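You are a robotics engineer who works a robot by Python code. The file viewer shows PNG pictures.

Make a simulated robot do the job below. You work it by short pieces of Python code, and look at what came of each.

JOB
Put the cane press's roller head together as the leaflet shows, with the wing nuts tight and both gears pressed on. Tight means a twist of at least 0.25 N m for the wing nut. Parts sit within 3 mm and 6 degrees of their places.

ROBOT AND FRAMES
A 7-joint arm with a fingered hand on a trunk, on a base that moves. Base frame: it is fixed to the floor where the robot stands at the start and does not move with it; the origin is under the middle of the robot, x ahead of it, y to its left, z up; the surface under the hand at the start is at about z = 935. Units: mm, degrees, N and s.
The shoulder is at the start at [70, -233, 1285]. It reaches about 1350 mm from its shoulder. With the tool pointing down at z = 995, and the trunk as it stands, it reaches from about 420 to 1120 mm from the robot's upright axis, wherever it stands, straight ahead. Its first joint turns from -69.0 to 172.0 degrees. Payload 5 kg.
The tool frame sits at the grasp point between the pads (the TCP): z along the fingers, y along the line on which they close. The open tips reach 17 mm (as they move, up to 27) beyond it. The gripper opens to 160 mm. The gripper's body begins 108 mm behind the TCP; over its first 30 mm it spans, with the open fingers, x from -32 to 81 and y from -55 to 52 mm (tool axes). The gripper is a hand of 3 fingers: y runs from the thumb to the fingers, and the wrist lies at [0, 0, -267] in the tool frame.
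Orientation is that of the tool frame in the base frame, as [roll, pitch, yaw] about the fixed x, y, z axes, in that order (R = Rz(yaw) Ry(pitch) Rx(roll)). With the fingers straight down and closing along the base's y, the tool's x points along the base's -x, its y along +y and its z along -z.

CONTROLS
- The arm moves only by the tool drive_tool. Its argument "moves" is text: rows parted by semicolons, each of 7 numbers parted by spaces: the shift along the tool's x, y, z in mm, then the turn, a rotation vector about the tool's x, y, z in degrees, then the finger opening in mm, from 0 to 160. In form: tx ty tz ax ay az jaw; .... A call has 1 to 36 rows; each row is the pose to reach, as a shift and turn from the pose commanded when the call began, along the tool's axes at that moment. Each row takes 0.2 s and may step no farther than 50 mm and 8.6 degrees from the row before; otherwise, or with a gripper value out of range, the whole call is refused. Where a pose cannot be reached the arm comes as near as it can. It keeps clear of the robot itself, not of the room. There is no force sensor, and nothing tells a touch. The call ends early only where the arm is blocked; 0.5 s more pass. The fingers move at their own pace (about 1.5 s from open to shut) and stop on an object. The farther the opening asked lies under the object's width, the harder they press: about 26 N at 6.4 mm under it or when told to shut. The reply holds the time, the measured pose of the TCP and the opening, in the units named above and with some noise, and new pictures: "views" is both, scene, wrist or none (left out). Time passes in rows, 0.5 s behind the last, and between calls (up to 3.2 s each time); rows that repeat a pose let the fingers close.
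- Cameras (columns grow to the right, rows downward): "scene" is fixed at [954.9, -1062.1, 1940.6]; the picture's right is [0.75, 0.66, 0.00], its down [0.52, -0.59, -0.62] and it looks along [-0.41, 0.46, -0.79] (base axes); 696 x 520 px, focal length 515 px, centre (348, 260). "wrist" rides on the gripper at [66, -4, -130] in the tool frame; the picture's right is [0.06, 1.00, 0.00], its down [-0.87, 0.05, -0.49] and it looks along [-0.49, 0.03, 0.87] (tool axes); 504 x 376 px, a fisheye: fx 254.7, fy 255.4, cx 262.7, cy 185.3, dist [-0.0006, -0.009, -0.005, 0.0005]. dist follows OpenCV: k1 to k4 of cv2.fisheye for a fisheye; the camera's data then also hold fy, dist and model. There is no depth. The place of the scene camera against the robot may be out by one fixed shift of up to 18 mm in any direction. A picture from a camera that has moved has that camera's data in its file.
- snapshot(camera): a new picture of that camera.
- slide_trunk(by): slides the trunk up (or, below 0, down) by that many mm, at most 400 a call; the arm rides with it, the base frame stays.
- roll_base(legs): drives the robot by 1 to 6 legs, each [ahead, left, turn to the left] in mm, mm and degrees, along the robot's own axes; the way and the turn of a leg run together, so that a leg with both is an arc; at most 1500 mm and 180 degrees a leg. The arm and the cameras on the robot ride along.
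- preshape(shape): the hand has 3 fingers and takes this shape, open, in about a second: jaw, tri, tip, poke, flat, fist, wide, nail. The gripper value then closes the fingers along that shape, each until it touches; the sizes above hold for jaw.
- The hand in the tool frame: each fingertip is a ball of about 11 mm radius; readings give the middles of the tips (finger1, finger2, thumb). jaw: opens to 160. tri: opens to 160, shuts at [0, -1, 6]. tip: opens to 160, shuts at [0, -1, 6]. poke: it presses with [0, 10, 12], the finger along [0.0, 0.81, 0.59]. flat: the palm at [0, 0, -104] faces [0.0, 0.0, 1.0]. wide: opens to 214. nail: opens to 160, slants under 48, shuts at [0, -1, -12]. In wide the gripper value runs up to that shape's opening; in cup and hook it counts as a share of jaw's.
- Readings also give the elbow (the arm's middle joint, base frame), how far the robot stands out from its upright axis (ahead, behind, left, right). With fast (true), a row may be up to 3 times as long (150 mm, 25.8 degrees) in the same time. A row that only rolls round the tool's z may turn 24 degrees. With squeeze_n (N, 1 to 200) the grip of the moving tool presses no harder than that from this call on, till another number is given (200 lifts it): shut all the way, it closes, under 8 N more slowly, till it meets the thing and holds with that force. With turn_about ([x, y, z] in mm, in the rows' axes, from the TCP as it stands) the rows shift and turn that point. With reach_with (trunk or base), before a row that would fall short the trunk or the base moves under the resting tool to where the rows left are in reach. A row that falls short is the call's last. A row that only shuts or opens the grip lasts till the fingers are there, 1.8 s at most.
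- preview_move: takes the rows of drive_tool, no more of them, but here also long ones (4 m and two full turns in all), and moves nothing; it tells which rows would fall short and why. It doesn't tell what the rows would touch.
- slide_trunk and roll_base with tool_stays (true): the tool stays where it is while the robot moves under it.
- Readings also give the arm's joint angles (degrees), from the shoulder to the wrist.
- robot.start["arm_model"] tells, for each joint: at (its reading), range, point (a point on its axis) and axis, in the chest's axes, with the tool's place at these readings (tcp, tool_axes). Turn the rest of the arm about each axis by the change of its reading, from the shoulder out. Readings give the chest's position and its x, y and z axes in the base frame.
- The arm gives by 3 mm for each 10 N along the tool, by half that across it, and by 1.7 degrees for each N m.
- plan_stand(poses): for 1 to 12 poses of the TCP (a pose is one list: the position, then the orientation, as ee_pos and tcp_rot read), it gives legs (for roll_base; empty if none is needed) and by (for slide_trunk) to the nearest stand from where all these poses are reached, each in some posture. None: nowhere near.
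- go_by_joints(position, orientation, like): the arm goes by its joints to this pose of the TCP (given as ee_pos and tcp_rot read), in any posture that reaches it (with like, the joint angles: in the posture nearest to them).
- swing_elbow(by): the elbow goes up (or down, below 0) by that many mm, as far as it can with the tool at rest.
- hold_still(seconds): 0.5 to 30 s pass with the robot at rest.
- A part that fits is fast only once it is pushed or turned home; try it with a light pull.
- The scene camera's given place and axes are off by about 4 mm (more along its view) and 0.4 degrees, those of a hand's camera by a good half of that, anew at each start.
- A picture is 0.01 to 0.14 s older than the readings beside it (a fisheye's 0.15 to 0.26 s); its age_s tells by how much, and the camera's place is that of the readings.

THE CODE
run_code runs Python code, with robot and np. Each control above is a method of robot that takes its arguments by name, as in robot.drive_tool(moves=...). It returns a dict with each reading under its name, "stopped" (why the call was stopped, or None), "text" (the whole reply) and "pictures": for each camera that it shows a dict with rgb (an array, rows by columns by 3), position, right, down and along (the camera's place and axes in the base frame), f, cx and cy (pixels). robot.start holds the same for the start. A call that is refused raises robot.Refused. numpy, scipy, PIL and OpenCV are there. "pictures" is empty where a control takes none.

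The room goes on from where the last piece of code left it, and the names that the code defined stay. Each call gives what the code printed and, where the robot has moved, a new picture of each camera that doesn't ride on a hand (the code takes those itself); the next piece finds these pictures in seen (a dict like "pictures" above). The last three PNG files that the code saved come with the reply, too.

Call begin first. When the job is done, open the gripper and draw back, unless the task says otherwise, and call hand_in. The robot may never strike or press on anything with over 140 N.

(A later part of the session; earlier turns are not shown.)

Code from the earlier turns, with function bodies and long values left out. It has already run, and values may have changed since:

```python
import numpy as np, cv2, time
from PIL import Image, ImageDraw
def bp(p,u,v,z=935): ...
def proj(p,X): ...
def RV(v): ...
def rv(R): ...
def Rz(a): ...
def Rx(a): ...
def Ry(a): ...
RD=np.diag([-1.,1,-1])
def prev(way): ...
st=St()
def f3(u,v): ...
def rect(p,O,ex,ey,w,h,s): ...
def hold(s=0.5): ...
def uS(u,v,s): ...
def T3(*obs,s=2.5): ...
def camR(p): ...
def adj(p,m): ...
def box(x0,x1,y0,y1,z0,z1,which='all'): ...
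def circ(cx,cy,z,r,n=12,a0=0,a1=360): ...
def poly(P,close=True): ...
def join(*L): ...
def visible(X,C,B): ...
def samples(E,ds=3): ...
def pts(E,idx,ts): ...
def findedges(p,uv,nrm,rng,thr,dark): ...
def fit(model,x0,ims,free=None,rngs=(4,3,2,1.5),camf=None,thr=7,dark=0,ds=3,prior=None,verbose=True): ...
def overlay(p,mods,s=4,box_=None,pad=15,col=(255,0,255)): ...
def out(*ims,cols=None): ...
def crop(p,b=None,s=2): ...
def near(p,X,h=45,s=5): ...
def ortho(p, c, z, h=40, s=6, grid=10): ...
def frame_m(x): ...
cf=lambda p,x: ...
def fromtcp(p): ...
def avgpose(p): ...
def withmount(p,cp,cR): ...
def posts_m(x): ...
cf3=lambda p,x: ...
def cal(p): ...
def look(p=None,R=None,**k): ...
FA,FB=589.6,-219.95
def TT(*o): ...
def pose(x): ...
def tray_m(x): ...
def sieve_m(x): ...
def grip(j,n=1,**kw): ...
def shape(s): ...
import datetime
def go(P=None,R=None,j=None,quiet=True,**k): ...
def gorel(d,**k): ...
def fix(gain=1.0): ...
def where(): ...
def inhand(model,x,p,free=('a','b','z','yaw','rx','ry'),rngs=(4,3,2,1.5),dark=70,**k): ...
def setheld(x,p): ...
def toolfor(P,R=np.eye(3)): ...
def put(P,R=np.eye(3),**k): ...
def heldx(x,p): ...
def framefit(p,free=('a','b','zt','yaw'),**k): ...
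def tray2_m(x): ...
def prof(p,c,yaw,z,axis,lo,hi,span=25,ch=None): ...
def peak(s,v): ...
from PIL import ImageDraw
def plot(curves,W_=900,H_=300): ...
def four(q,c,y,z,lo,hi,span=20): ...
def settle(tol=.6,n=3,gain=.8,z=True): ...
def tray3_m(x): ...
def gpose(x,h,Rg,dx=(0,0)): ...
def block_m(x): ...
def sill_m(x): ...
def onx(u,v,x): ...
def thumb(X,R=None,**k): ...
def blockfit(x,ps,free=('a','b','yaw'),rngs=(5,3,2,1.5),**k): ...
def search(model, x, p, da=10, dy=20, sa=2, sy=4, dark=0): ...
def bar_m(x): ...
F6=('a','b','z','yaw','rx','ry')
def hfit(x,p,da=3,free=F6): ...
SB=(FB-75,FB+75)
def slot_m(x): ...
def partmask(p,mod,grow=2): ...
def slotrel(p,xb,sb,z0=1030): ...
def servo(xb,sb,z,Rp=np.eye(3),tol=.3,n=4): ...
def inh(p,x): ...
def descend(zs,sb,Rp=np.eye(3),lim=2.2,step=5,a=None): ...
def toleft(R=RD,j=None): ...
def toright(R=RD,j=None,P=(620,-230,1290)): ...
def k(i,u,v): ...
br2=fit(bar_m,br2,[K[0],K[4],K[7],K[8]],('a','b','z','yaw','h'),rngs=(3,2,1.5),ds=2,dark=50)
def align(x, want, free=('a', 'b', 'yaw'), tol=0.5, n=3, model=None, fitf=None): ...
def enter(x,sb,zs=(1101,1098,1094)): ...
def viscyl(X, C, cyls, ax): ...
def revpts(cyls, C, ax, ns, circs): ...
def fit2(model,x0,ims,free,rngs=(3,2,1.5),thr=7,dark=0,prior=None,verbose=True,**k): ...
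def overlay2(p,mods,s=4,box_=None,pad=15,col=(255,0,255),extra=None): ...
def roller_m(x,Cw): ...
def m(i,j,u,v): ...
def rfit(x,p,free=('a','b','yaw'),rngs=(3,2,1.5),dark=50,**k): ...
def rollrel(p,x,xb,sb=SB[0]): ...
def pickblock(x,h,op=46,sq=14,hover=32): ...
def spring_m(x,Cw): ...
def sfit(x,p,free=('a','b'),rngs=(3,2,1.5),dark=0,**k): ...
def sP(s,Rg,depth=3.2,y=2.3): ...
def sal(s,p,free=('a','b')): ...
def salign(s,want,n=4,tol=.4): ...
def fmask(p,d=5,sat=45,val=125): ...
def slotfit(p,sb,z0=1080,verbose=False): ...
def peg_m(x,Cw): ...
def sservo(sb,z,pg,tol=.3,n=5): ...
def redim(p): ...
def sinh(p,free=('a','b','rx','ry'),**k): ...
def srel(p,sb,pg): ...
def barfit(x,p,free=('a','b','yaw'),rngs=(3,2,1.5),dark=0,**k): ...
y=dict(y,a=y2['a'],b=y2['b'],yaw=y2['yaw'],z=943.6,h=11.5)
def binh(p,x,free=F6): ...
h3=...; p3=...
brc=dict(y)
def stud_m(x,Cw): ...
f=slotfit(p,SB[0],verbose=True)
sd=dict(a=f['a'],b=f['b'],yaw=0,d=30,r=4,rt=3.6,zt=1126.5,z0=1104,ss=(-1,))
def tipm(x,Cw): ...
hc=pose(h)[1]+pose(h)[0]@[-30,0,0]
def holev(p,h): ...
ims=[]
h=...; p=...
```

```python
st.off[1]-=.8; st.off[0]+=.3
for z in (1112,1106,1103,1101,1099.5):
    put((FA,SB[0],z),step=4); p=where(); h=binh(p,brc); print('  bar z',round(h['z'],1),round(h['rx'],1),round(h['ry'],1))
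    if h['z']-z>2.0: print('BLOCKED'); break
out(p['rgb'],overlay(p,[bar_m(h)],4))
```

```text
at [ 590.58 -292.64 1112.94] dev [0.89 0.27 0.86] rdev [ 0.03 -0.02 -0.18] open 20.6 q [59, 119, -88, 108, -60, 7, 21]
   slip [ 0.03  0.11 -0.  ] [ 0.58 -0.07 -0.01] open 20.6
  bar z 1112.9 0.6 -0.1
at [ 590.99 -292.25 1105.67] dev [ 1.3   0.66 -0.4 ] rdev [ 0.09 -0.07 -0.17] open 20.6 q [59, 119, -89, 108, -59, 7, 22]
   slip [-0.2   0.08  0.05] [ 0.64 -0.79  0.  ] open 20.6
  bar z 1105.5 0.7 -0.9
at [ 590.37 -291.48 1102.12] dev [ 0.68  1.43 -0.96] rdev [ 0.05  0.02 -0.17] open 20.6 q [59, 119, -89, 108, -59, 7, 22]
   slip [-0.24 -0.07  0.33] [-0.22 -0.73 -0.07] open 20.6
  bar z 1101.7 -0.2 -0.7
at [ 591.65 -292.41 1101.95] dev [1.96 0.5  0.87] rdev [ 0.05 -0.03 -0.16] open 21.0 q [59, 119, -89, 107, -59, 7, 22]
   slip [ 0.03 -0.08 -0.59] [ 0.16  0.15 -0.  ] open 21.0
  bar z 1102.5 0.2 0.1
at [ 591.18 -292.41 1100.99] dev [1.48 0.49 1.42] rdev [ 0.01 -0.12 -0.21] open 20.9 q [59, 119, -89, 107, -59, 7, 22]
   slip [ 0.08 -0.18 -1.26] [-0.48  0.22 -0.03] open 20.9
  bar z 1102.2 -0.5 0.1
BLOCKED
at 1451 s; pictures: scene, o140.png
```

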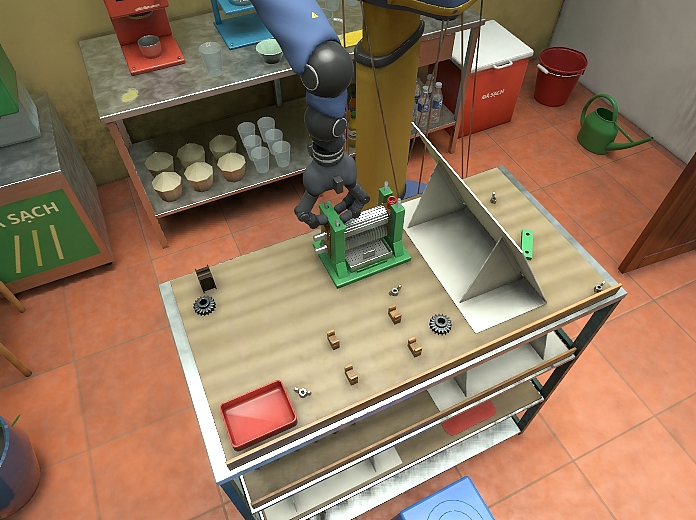

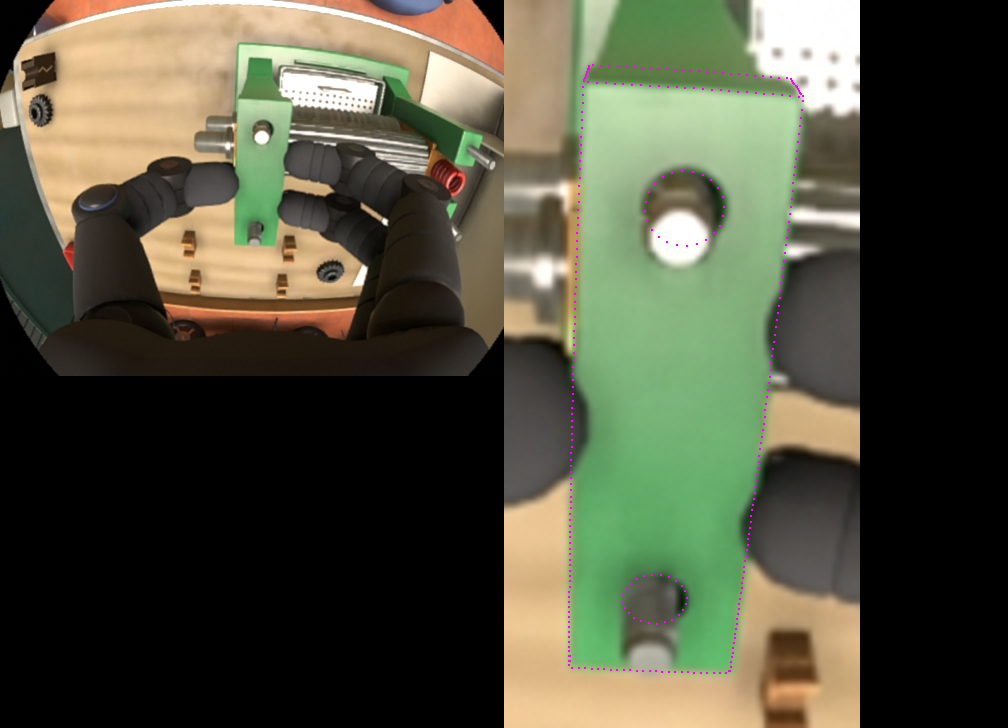

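```python
st.off[1]+=.7; put((FA,SB[0],1101),step=3); grip(38); gorel((0,0,45),step=12); p=where(); hb=barfit(dict(brc,a=FA,b=SB[0],z=1101.5,yaw=0,rx=0,ry=0),p,F6,rngs=(2,1.5)); o1=overlay(p,[bar_m(hb)],4)
Rt=Rz(br2['yaw'])@Rx(1.5)@RD; P=np.array([br2['a'],br2['b'],942.0])-Rt@[0,-1.0,0]
r=prev([(np.array([FA,-295,1290.]),RD,38),(np.array([650,-200,1290.]),RD,38),(np.array([700,200,1290.]),RD,38),(np.array([750,200,1100.]),Rt,38),(P,Rt,38)])
toleft(RD,38); go((750,200,1100),Rt); go(P+[0,0,70]); p=settle(.8,3); print(st.r['joint angles'])
y=barfit(search(bar_m,dict(brc,a=br2['a'],b=br2['b'],yaw=br2['yaw'],z=943.6,rx=0,ry=0),p,5,3,1,1.5),p,('a','b','yaw','z'))
out(o1,p['rgb'],overlay(p,[bar_m(y)],5))
```

```text
open 35.4 tips [[15.0, 29.3, -10.5], [-15.7, 28.9, -11.8], [0.3, -30.7, -12.8]]
at [ 590.87 -291.85 1145.86] dev [ 1.17  1.05 -0.22] rdev [ 0.02 -0.06 -0.21] open 35.4 q [58, 121, -84, 109, -63, 9, 21]
{'a': 586.05, 'b': -294.42, 'z': 1109.9, 'yaw': 1.46, 'rx': -2.76, 'ry': 8.48} n 157 med 0.41
every row is in reach
fingertips at the last pose, as now bent (base frame): [[767.0, -121.0, 955.0], [780.0, -148.0, 956.0], [720.0, -162.0, 957.0]]
settled 1 at [ 744.3   165.14 1011.73] dev [-0.27  0.74 -0.29] rdev [0.16 0.16 0.33] off [0.01 1.38 0.68] open 35.8
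[-55.4, 118.7, 15.8, 110.8, -43.4, 0.5, 109.7]
{'a': 745.0, 'b': 164.8, 'yaw': -38.97, 'z': 943.76} n 208 med 0.17
at 1467 s; pictures: scene, o141.png
```

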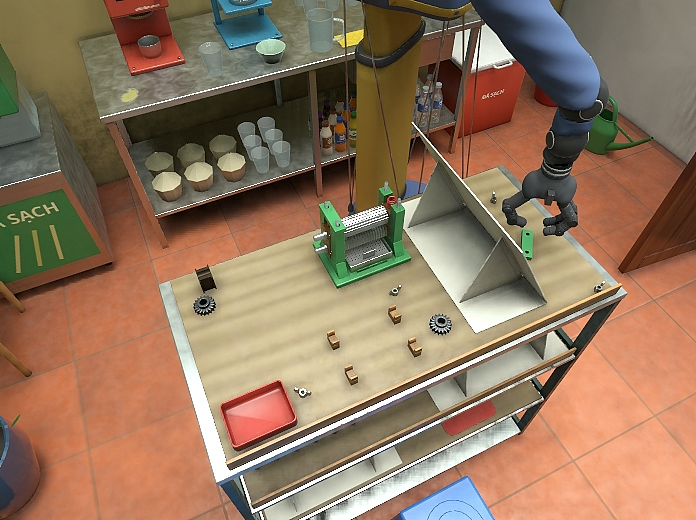

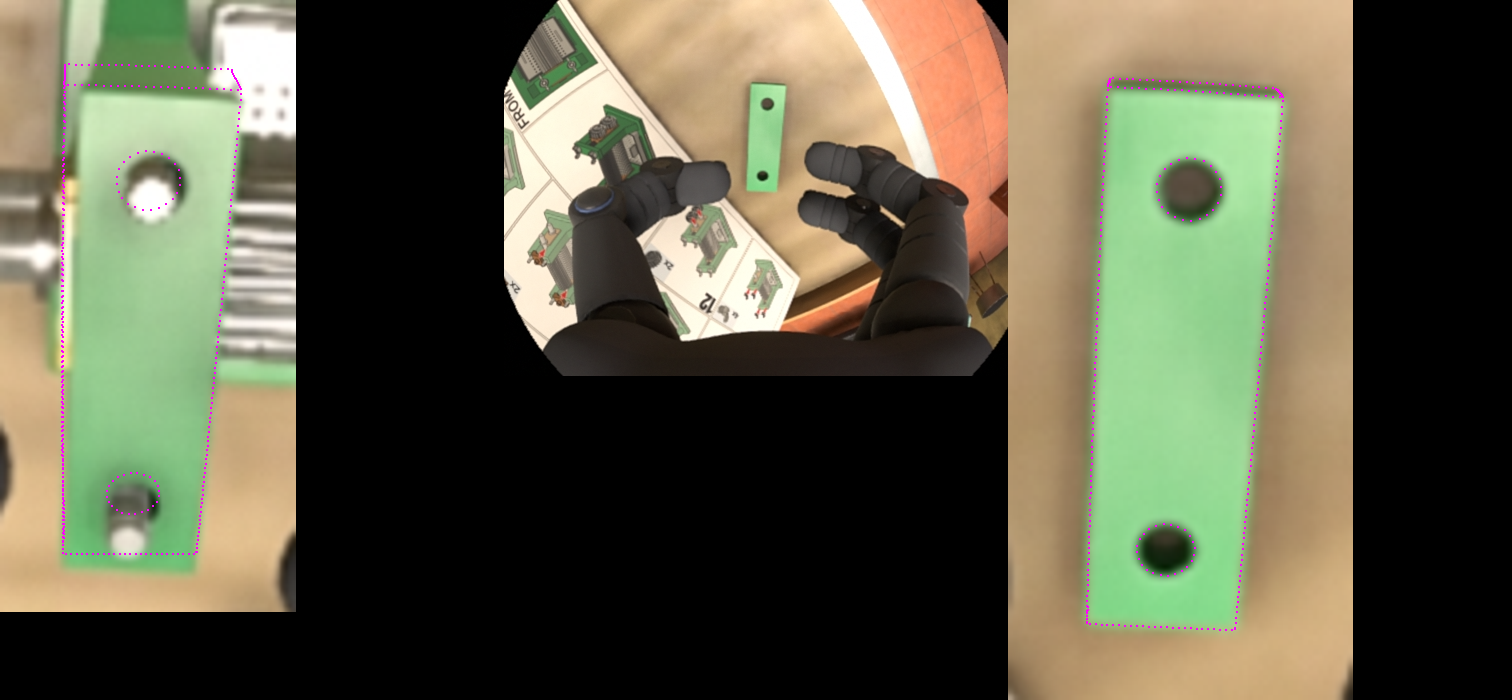

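```python
br2=dict(y)
for uv in ((70,15),(150,108),(250,222),(295,277)): print(uv,bp(p,*uv,944))
# thumb outline in tool frame at the height of the tip centres
tt,tR=p['T']
def ontool(p,u,v,zt):
    tt,tR=p['T']; X1=tR.T@(bp(p,u,v,950)-tt); C=tR.T@(p['position']-tt); s=(zt-C[2])/(X1[2]-C[2]); return C+s*(X1-C)
for uv in ((226,182),(157,165),(140,168),(125,180),(95,200),(68,208)): print(uv,[ontool(p,*uv,z).round(0) for z in (-13,-30,-50)])
out(crop(p,(40,130,260,260),5))
```

```text
(70, 15) [542.49 102.53 944.  ]
(150, 108) [668.94 107.47 944.  ]
(250, 222) [809.79 106.31 944.  ]
(295, 277) [909.95  98.46 944.  ]
(226, 182) [array([  0., -19., -13.]), array([ 10., -17., -30.]), array([ 21., -14., -50.])]
(157, 165) [array([  9., -57., -13.]), array([ 17., -50., -30.]), array([ 27., -41., -50.])]
(140, 168) [array([  6., -68., -13.]), array([ 15., -59., -30.]), array([ 25., -48., -50.])]
(125, 180) [array([ -2., -80., -13.]), array([  8., -69., -30.]), array([ 20., -56., -50.])]
(95, 200) [array([ -18., -108.,  -13.]), array([ -6., -93., -30.]), array([  9., -75., -50.])]
(68, 208) [array([ -28., -138.,  -13.]), array([ -14., -119.,  -30.]), array([  2., -96., -50.])]
at 1467 s; pictures: o142.png
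```

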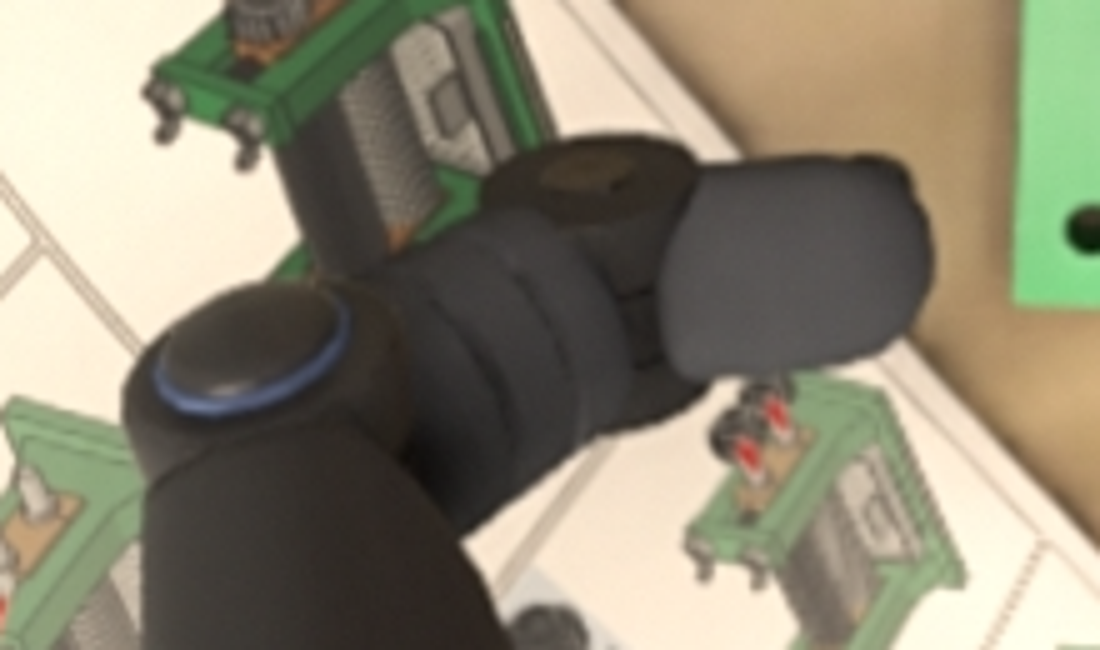

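```python
bfit=lambda x,p,free,rngs,dark,verbose: barfit(x,p,free,rngs,0,verbose=verbose)
Rt=Rz(y['yaw'])@Rx(1.8)@RD; P=np.array([y['a'],y['b'],942.0])-Rt@[0,-1.6,0]
go(P+[0,0,30],Rt,step=20); go(P+[0,0,15],step=10); p,y=align(y,(0,-1.8),fitf=bfit); pa=p
for dz in (6,2,0,-1.5,-3):
    go(P+[0,0,dz],step=4); p=where()
    if p['T'][0][2]-st.gp[2]>2.0: break
y2=barfit(y,p,('a','b','yaw','z'),rngs=(2,1.5)); tt,tR=p['T']; print(tR.T@(pose(y2)[1]-tt),st.r['fingertips'])
out(p['rgb'],overlay(p,[bar_m(y2)],4))
```

```text
part in tool [ 0.18 -1.85 13.78] dz 0.54
at [746.1  165.45 948.66] dev [ 0.09 -0.59  0.61] rdev [-0.08 -0.21  0.08] open 35.8 q [-64, 121, 18, 107, -37, -2, 110]
at [745.39 166.59 944.81] dev [-0.62  0.54  0.76] rdev [-0.03 -0.14  0.08] open 35.8 q [-64, 122, 16, 107, -36, -2, 110]
at [746.53 165.5  943.76] dev [ 0.52 -0.55  1.71] rdev [-0.17 -0.07  0.07] open 37.1 q [-64, 122, 16, 107, -36, -1, 110]
at [746.65 165.14 943.51] dev [ 0.64 -0.9   2.96] rdev [-0.19 -0.05  0.05] open 37.3 q [-64, 122, 16, 107, -36, -1, 110]
{'a': 745.29, 'b': 164.31, 'yaw': -38.98, 'z': 943.82} n 211 med 0.18
[ 0.54 -1.49 -0.35] [[15.0, 29.3, -10.5], [-15.7, 28.9, -11.8], [0.2, -31.0, -12.5]]
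at 1474 s; pictures: scene, o143.png
```

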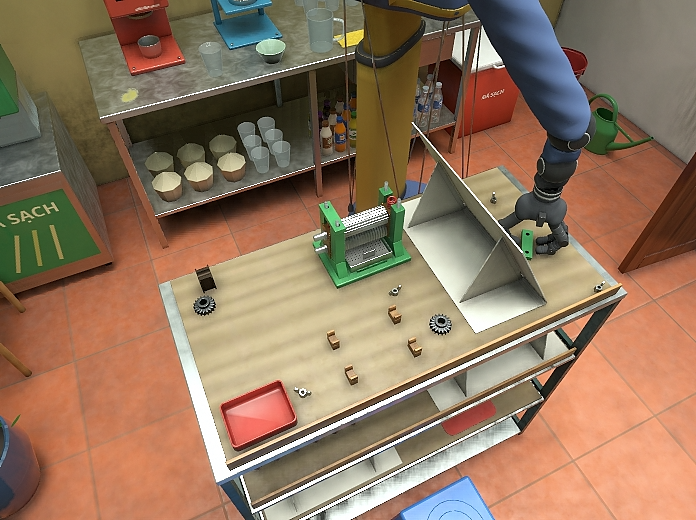

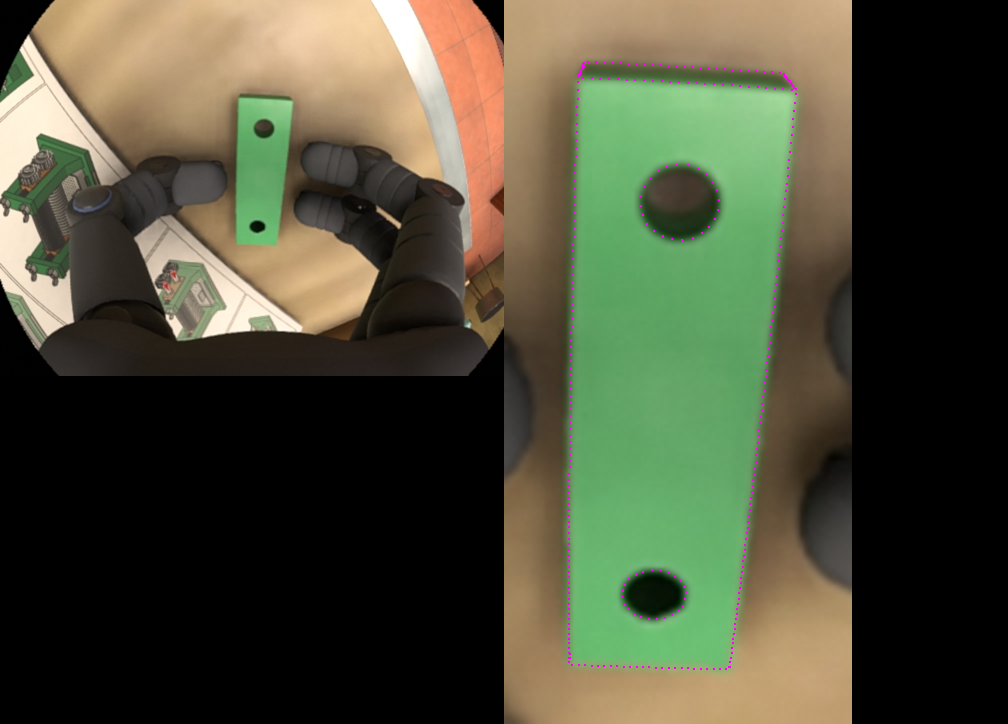

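```python
go(P+[0,0,-1],step=4)
grip(0,squeeze_n=8); hold(1.5); p1=where(); h1=barfit(y2,p1,F6,rngs=(3,2,1.5))
gorel((0,0,10),step=3); p2=where(); h2=barfit(dict(h1,z=h1['z']+p2['T'][0][2]-p1['T'][0][2]),p2,F6,rngs=(3,2,1.5)); setheld(h2,p2)
for i in range(3):
    hold(4.5); p3=look(); h3=binh(p3,brc)
print(st.r['fingertips'])
out(p1['rgb'],overlay(p2,[bar_m(h2)],4),overlay(p3,[bar_m(h3)],4))
```

```text
open 21.2 tips [[14.8, 19.1, -11.1], [-15.4, 20.1, -11.1], [0.1, -22.6, -13.8]]
at [746.4  165.37 942.69] dev [ 0.39 -0.67  1.64] rdev [-0.14 -0.14  0.18] open 20.7 q [-64, 122, 16, 107, -36, -2, 110]
{'a': 743.92, 'b': 164.16, 'z': 943.61, 'yaw': -38.82, 'rx': -0.29, 'ry': 0.36} n 186 med 0.15
at [746.2  164.7  951.83] dev [ 0.19 -1.34  0.78] rdev [-0.12 -0.23  0.16] open 20.1 q [-63, 122, 16, 108, -36, -1, 110]
{'a': 743.52, 'b': 163.68, 'z': 952.45, 'yaw': -39.02, 'rx': 1.15, 'ry': 1.11} n 186 med 0.17
held at [ 1.45 -2.45 -0.71] [ 179.3    -1.35 -179.76]
   slip [-0.14 -0.03  0.31] [-0.39 -0.51 -0.02] open 19.2
   slip [-0.12 -0.08  0.27] [-0.57 -0.3  -0.01] open 19.2
   slip [-0.13 -0.07  0.29] [-0.56 -0.36 -0.01] open 19.2
[[14.7, 18.7, -10.3], [-15.4, 18.8, -10.8], [-1.1, -24.5, -13.4]]
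at 1495 s; pictures: scene, o144.png
```

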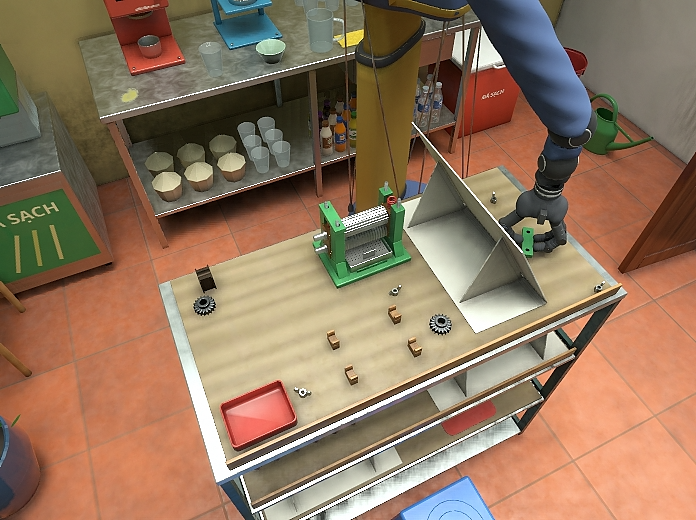

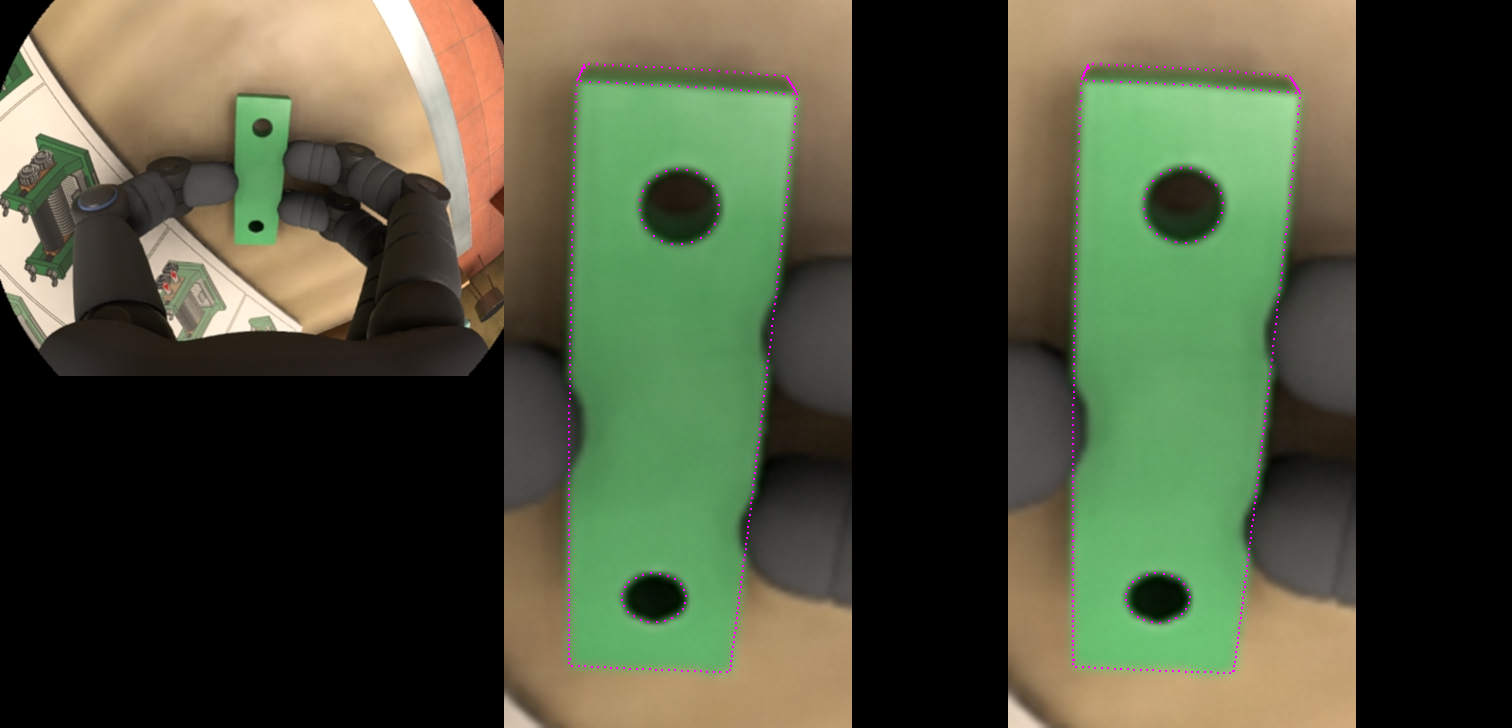

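```python
setheld(h3,p3)
gorel((0,5,30),step=8); put((730,190,1080),Rz(-15),step=22); p=look(); binh(p,brc)
put((700,170,1270),step=25); put((650,-190,1270),step=28); put((FA,-185,1230),step=25); put((FA,-170,1160),step=25); put((FA,SB[1],1145),step=15)
p=settle(.7,3); h=binh(p,brc); setheld(h,p)
put((FA,SB[1],1130.5),step=6); p=where(); h=binh(p,brc)
def holev2(p,h,s=16):
    hc=pose(h)[1]+pose(h)[0]@[-30,0,0]
    return overlay2(p,[(tipm,dict(a=hc[0],b=hc[1],z=1126.5,r=3.6))],s,pad=14)
out(p['rgb'],overlay(p,[bar_m(h)],4),holev2(p,h))
```

```text
held at [ 1.32 -2.52 -0.42] [ 179.09   -0.73 -179.76]
   slip [ 0.06 -0.03 -0.12] [-0.01  0.57 -0.03] open 19.5
settled 2 at [ 590.83 -141.74 1144.08] dev [-0.08  0.68 -0.56] rdev [ 0.19 -0.21 -0.05] off [0.3  0.3  2.11] open 20.0
   slip [-0.39 -0.1  -0.02] [-0.73 -0.59  0.28] open 20.0
held at [ 0.93 -2.62 -0.44] [178.37  -0.14 179.94]
at [ 591.34 -142.13 1130.  ] dev [ 0.8   0.19 -0.14] rdev [-0.34 -0.13  0.28] open 20.0 q [22, 121, -64, 122, -43, 6, 44]
   slip [0.15 0.26 0.21] [1.04 1.11 0.52] open 20.0
at 1510 s; pictures: scene, o145.png
```

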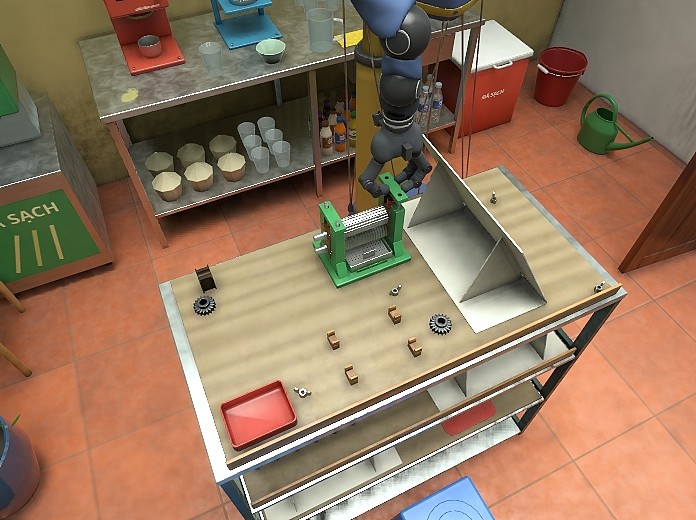

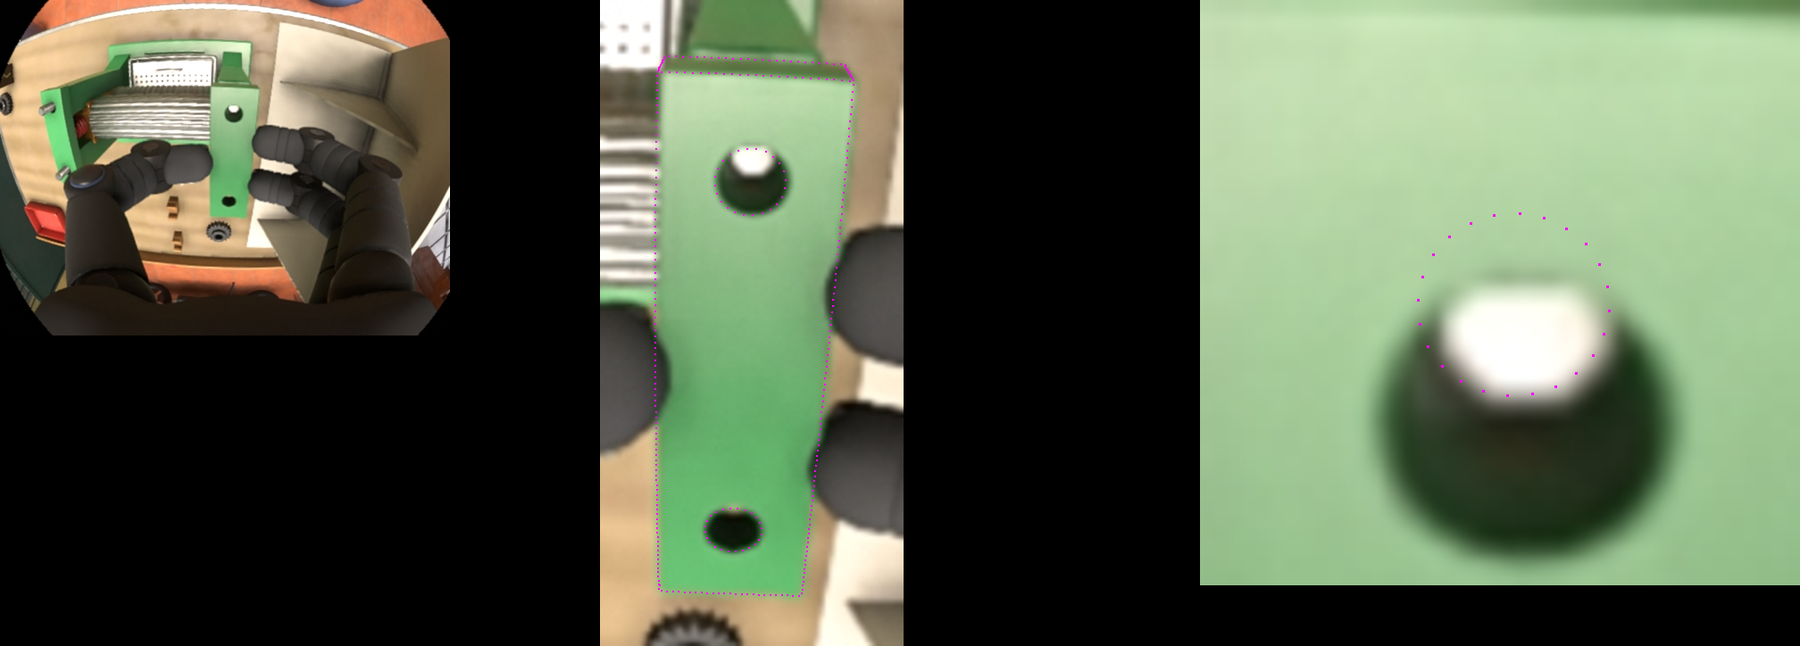

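```python
st.hR=st.hR@Rz(.45); st.offR=RV(rv(st.offR)+[-.15,0,.15]); st.hp=st.hp+[.1,.15,0]
ims=[]
for z in (1128,1125,1122,1118):
    put((FA,SB[1],z),step=3); p=where(); h=binh(p,brc); print('  yaw',round(h['yaw'],2)); ims.append(holev(p,h))
    if h['z']-z>2.3: print('BLOCKED'); break
out(p['rgb'],*ims)
```

```text
at [ 591.79 -142.23 1128.09] dev [1.14 0.24 0.45] rdev [ 0.15 -0.32 -0.08] open 20.0 q [22, 120, -64, 122, -42, 7, 44]
   slip [-0.29  0.24  0.97] [ 1.23  0.45 -0.15] open 20.0
  yaw -0.23
at [ 591.24 -142.32 1123.73] dev [ 0.59  0.15 -0.91] rdev [ 0.23 -0.29 -0.09] open 20.0 q [22, 120, -64, 122, -42, 6, 44]
   slip [-0.14  0.25  0.77] [ 0.75  0.75 -0.26] open 20.0
  yaw -0.36
at [ 590.83 -142.03 1121.55] dev [ 0.17  0.44 -0.09] rdev [ 0.22 -0.33 -0.06] open 20.0 q [22, 120, -64, 122, -42, 6, 44]
   slip [-0.06  0.13  0.68] [ 0.3   0.85 -0.21] open 20.0
  yaw -0.28
at [ 590.88 -141.55 1117.43] dev [ 0.22  0.93 -0.2 ] rdev [ 0.23 -0.21 -0.04] open 19.5 q [22, 120, -65, 122, -42, 6, 44]
   slip [-0.07 -0.04  0.76] [-1.82  0.59 -0.71] open 19.5
  yaw -0.75
at 1515 s; pictures: scene, o146.png
```

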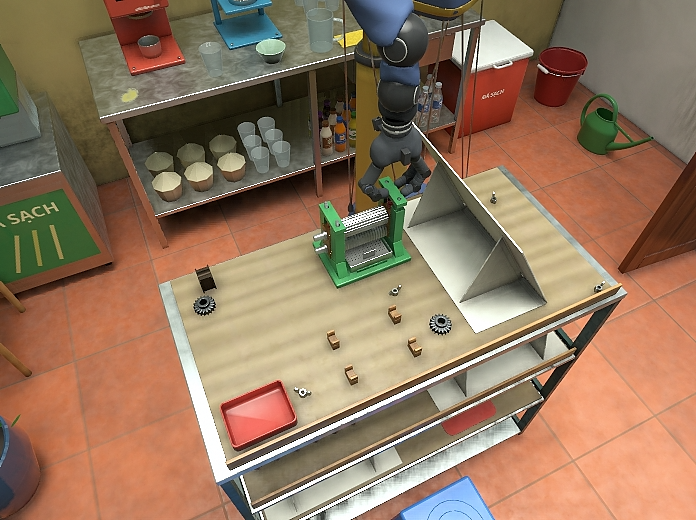

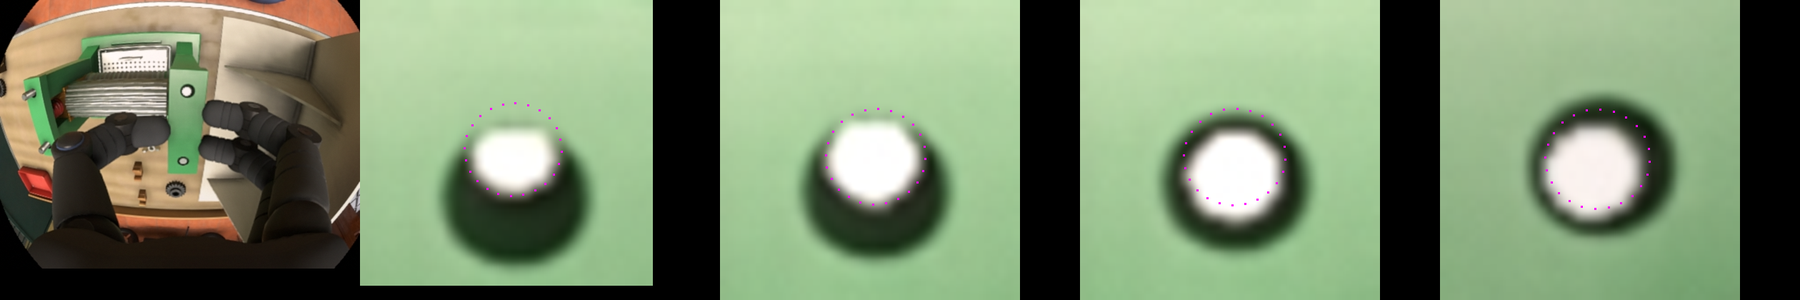

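```python
st.off[0]-=.3; st.off[1]+=.3
for z in (1112,1106,1103,1101.2):
    put((FA,SB[1],z),step=4); p=where(); h=binh(p,brc); print('  bar z',round(h['z'],1),round(h['rx'],1),round(h['ry'],1))
    if h['z']-z>2.0: print('BLOCKED'); break
o1=overlay(p,[bar_m(h)],4)
if h['z']<1104:
    grip(36); gorel((0,0,45),step=12); go((FA,-220,1175),RD,46); p=look()
bs=[dict(brc,a=FA,b=sb,z=1101.3,yaw=0,rx=0,ry=0) for sb in SB]
out(o1,p['rgb'],overlay(p,[bar_m(b) for b in bs],4))
```

```text
at [ 591.82 -143.56 1111.32] dev [ 1.17 -1.09 -0.32] rdev [ 0.22 -0.27 -0.03] open 19.5 q [22, 119, -65, 122, -42, 6, 44]
   slip [-0.36  0.02  1.5 ] [-1.33 -0.06 -0.59] open 19.5
  bar z 1110.2 -1.1 -0.3
at [ 591.42 -143.   1105.15] dev [ 0.76 -0.53 -0.49] rdev [ 0.19 -0.24 -0.04] open 20.0 q [22, 119, -65, 121, -41, 5, 44]
   slip [-0.41  0.08  1.14] [ 1.46 -0.19 -0.43] open 20.0
  bar z 1104.4 1.6 -0.4
at [ 590.74 -143.33 1102.97] dev [ 0.08 -0.86  0.34] rdev [ 0.18 -0.29 -0.04] open 20.1 q [22, 118, -65, 121, -41, 5, 44]
   slip [-0.43  0.13  1.07] [ 1.34  0.01 -0.24] open 20.1
  bar z 1102.3 1.5 -0.3
at [ 591.01 -143.69 1102.33] dev [ 0.35 -1.21  1.49] rdev [ 0.16 -0.3  -0.05] open 20.6 q [22, 118, -65, 121, -41, 5, 44]
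   slip [-0.36  0.07  0.85] [ 0.9  -0.   -0.26] open 20.6
  bar z 1101.8 1.1 -0.3
open 32.7 tips [[15.1, 28.2, -11.0], [-15.6, 27.7, -11.0], [-0.7, -30.1, -12.5]]
at 1523 s; pictures: scene, o147.png
```

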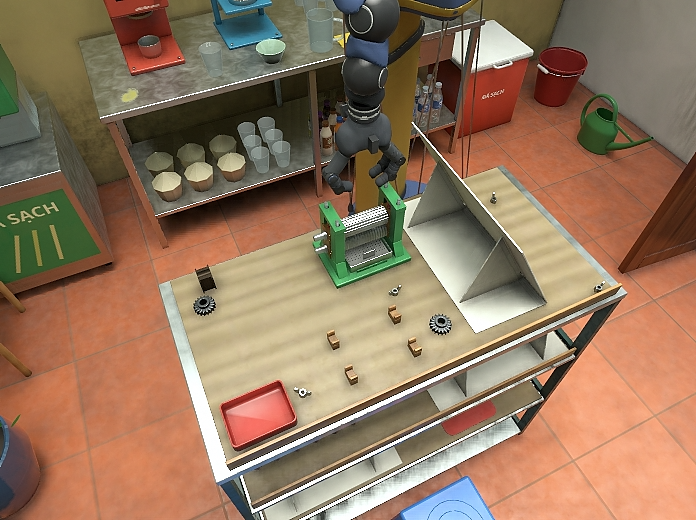

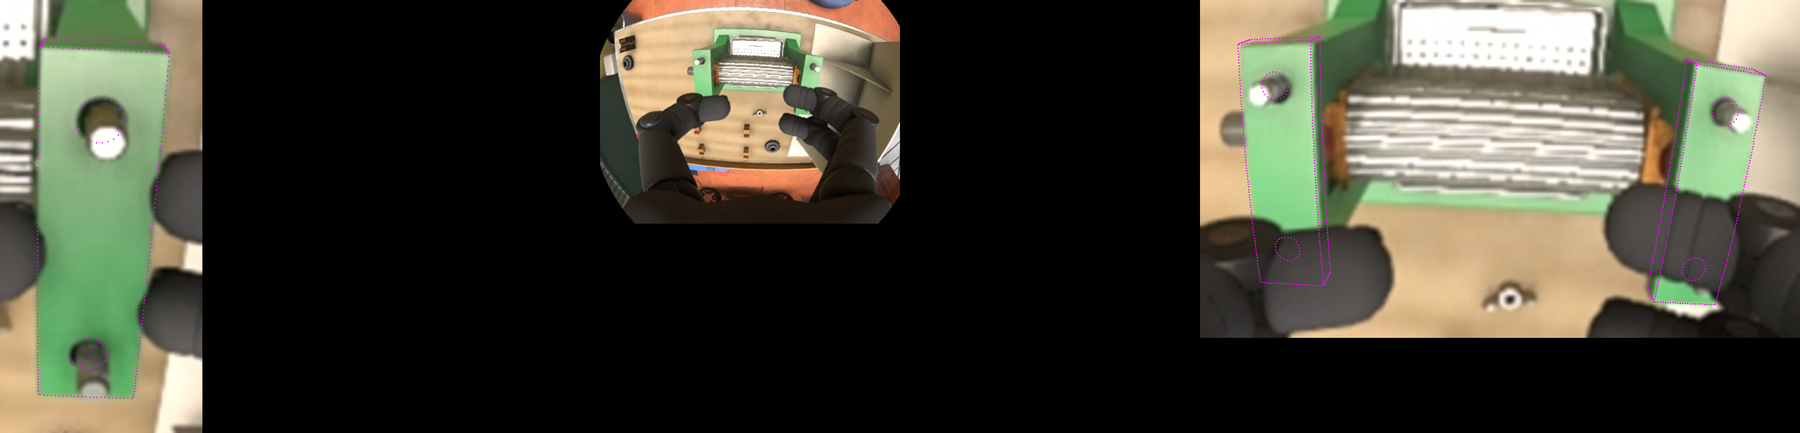

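```python
print(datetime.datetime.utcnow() if hasattr(datetime,'datetime') else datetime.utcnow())
print(bp(p,252,189,952))
go((760,-220,1175)); go((775,-212,1020),RD,step=30); pa=settle(1,2)
go((760,-212,985),RD); pb=look()
N=bp(pb,*proj(pb,np.array([[735,-205,952.]]))[0],952)
out(pa['rgb'],pb['rgb'],near(pb,(735,-205,952),35,8))
```

```text
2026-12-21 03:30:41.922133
[ 730.39 -227.37  952.  ]
settled 1 at [ 774.45 -212.04 1021.27] dev [-0.55 -0.04  1.27] rdev [ 0.22  0.1  -0.09] off [1.93 0.5  1.16] open 46.7
at 1529 s; pictures: scene, o148.png
```

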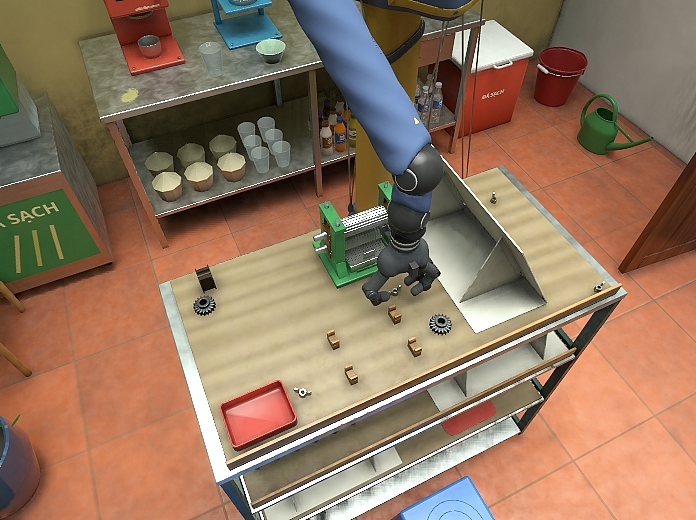

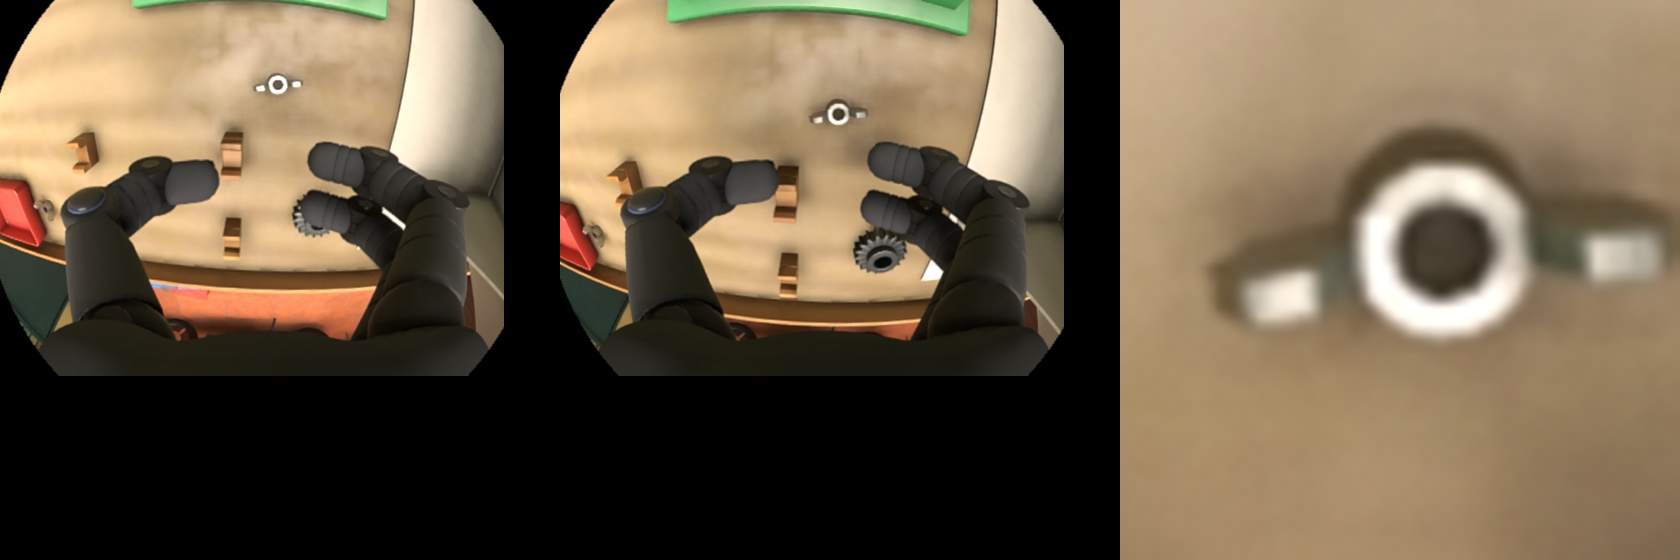

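```python
go((770,-220,1080)); go((780,-230,1080),Rz(90)@RD); go((770,-212,1080),Rz(179)@RD); print(st.r['joint angles'])
Rv=Ry(45)@Rz(180)@RD; print(Rv.round(2))
r=prev([(np.array([740,-208,1012.]),Rv,46)])
```

```text
[-26.3, 124.1, -41.7, 97.1, -16.4, 22.7, -128.4]
[[ 0.71 -0.   -0.71]
 [-0.   -1.    0.  ]
 [-0.71  0.   -0.71]]
would fall short: row 1 (row 1: joint 1 at its end (1 is at the shoulder); short by 16.0 mm and 9.0 degrees; another posture of the arm reaches the last pose; with reach_with the robot looks for a place from which the rows are in reach)
fingertips at the last pose, as now bent (base frame): [[599.0, -525.0, 1012.0], [579.0, -517.0, 1033.0], [617.0, -459.0, 1023.0]]
at 1536 s; pictures: scene
```

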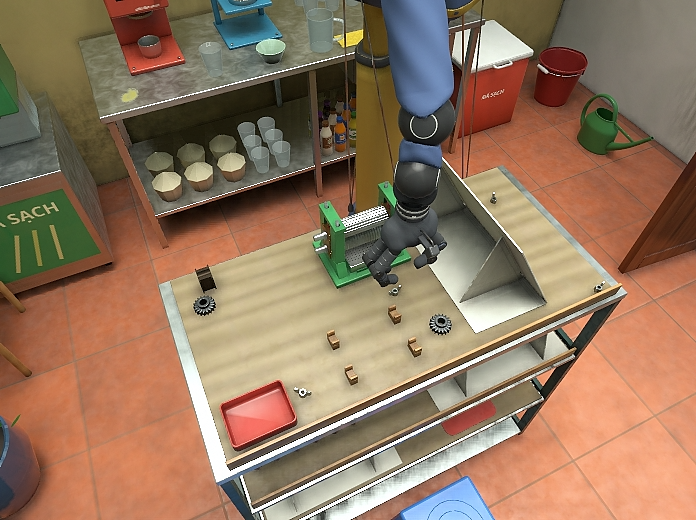

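```python
def ok(way):
    import io,contextlib
    with contextlib.redirect_stdout(io.StringIO()): r=prev(way)
    s=r['text'].split('\n')[0]; good='every row is in reach' in s
    if not good: print(s)
    return good
for ang in (35,30,25):
    Rv=Ry(ang)@Rz(180)@RD
    if ok([(np.array([745,-208,1008.]),Rv,46)]): break
print(ang)
go((745,-208,1008),Rv); pc=look()
out(pc['rgb'],near(pc,(735,-205,952),35,10))
```

```text
would fall short: row 1 (row 1: joint 1 at its end (1 is at the shoulder); short by 4.0 mm and 2.0 degrees; another posture of the arm reaches the last pose; with reach_with the robot looks for a place from which the rows are in reach)
30
at 1539 s; pictures: scene, o149.png
```

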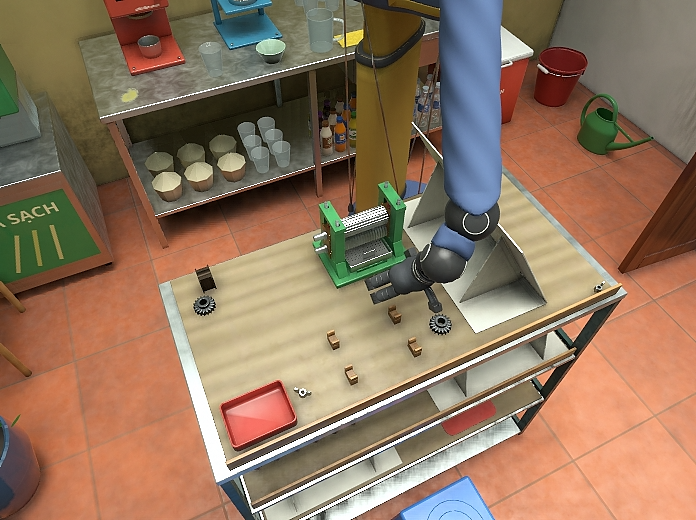

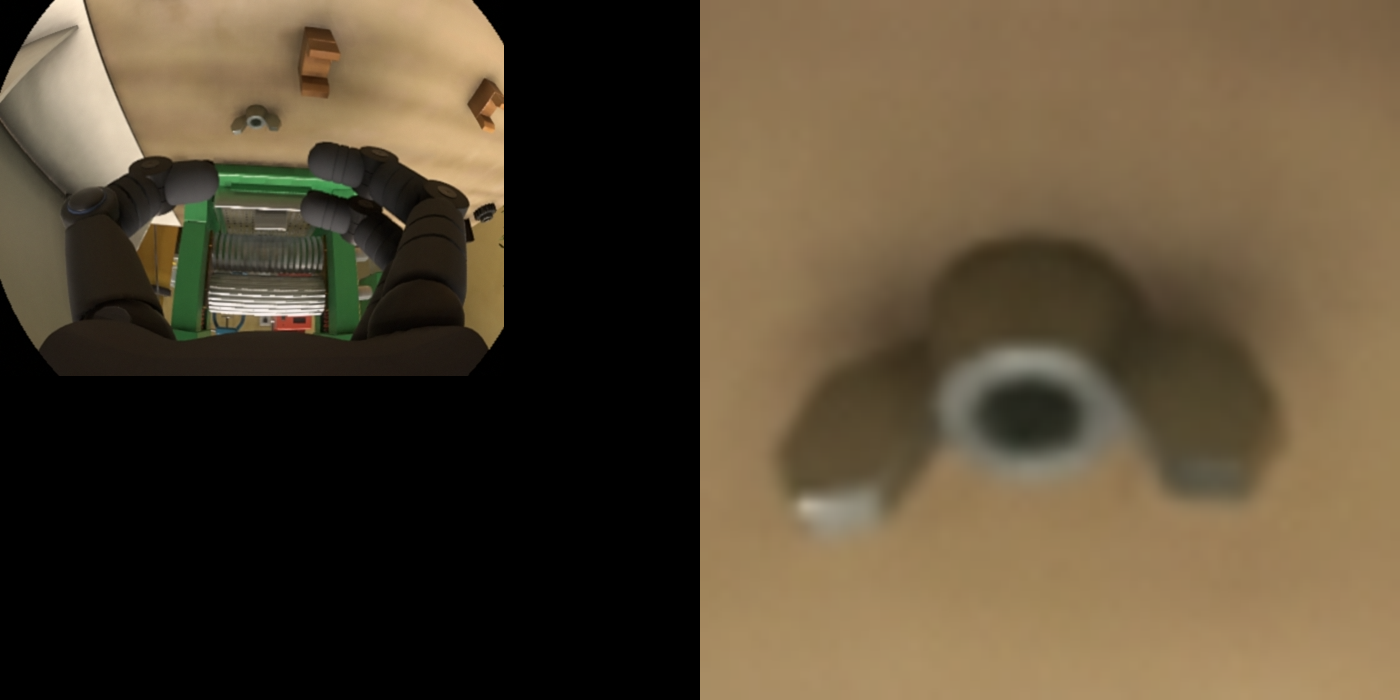

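```python
def nut_m(x,Cw):
    R,t=pose(x);C=R.T@(Cw-t);H,rt,rb,ri,w=x['H'],x['rt'],x['rb'],x['ri'],x['t']
    X=[];T=[];V=[]
    def ring(r,z,n,vf):
        th=np.arange(n)*2*np.pi/n;e=np.stack([np.cos(th),np.sin(th),0*th],1);X.append(r*e+[0,0,z]);T.append(np.stack([-np.sin(th),np.cos(th),0*th],1));V.append(vf(e))
    cd=C[:2]/np.linalg.norm(C[:2])
    ring(rt,H,32,lambda e:np.abs(e[:,1])>.3); ring(ri,H,24,lambda e:np.ones(len(e),bool)); ring(rb,0,32,lambda e:(e[:,:2]@cd>.3)&(np.abs(e[:,1])>.4))
    def seg(a,b,n,v=True):
        a,b=np.array(a,float),np.array(b,float);s=(np.arange(n)+.5)/n;X.append(a+s[:,None]*(b-a));T.append(np.tile((b-a)/np.linalg.norm(b-a),(n,1)));V.append(np.full(n,v))
    for s in(-1,1):
        for q in(-1,1): seg((s*x['w0'],q*w,x['Hw']),(s*x['w1'],q*w,x['Hw']),5)
        for u in('w0','w1'): seg((s*x[u],-w,x['Hw']),(s*x[u],w,x['Hw']),3)
    X=np.vstack(X);T=np.vstack(T);V=np.concatenate(V)
    return X@R.T+t,T@R.T,lambda: V
def nfit(x,p,free=('a','b','yaw'),rngs=(2.5,1.5),dark=0,**k):
    ps=p if isinstance(p,list) else [p]
    return fit2(nut_m,x,ps,free,rngs=rngs,dark=dark,**k)
def pix(p,X,h,s,u,v):
    c=proj(p,np.array([X],float))[0]; return int(c[0]-h)+(u+.5)/s-.5,int(c[1]-h)+(v+.5)/s-.5
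X0=(735,-205,952)
for nm,ub,uc in (('boss',(323,248),(328,413)),('wing -b',(162,297),(510,480)),('wing +b',(502,255),(140,510))):
    print(nm); TT((pb,*pix(pb,X0,35,8,*ub)),(pc,*pix(pc,X0,35,10,*uc)))
```

```text
boss
[ 730.9  -202.75  953.63] [[-0.5, -0.0], [-0.4, 0.0]]
wing -b
[ 733.61 -215.77  961.97] [[-1.0, 0.0], [-0.8, -0.0]]
wing +b
[ 728.41 -189.54  961.98] [[-0.4, -0.0], [-0.3, 0.0]]
at 1539 s; pictures: none, as the robot has not moved
```

```python
n3=dict(a=730.9,b=-202.7,z=943.6,yaw=101.2,rx=0,ry=0,H=10,rt=7,rb=8.3,ri=3.9,t=2,w0=11,w1=16,Hw=18.4)
n3=nfit(n3,pb); n3=nfit(n3,pb,('a','b','yaw','rt','ri','t','w0','w1','rb'),prior=dict(rb=1))
nc=nfit(n3,pc,('a','b')); nc=nfit(nc,pc,('a','b','H','Hw'),prior=dict(H=2,Hw=2))
def planeview(p,O,ex,ez,hx=24,z0=-6,z1=26,s=14):
    xs=np.arange(-hx*s,hx*s)/s; zs=z1-np.arange((z1-z0)*s)/s
    G=np.array(O)[None,None]+xs[None,:,None]*np.array(ex)+zs[:,None,None]*np.array(ez); uv=proj(p,G.reshape(-1,3)).reshape(len(zs),len(xs),2).astype(np.float32)
    im=Image.fromarray(cv2.remap(p['rgb'],uv[...,0],uv[...,1],cv2.INTER_CUBIC)); d=ImageDraw.Draw(im)
    for x in range(-(hx//5)*5,hx,5):
        for z in range(-(-z0//5)*5,z1,5): d.ellipse(((x+hx)*s-1.5,(z1-z)*s-1.5,(x+hx)*s+1.5,(z1-z)*s+1.5),fill=(0,0,255) if x and z else (255,0,0))
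    return im
R,t=pose(nc); O=t+R@[0,-2,0]
out(overlay2(pb,[(nut_m,n3)],9),overlay2(pc,[(nut_m,nc)],9),planeview(pc,O,R[:,0],R[:,2]))
```

```text
{'a': 731.04, 'b': -202.34, 'yaw': 100.48} n 96 med 0.19
{'a': 731.07, 'b': -202.32, 'yaw': 101.16, 'rt': 7.09, 'ri': 4.03, 't': 1.7, 'w0': 10.58, 'w1': 15.96, 'rb': 8.43} n 102 med 0.09
{'a': 730.79, 'b': -202.95} n 88 med 0.25
{'a': 731.42, 'b': -203.05, 'H': 10.81, 'Hw': 18.69} n 91 med 0.16
at 1539 s; pictures: o150.png
```

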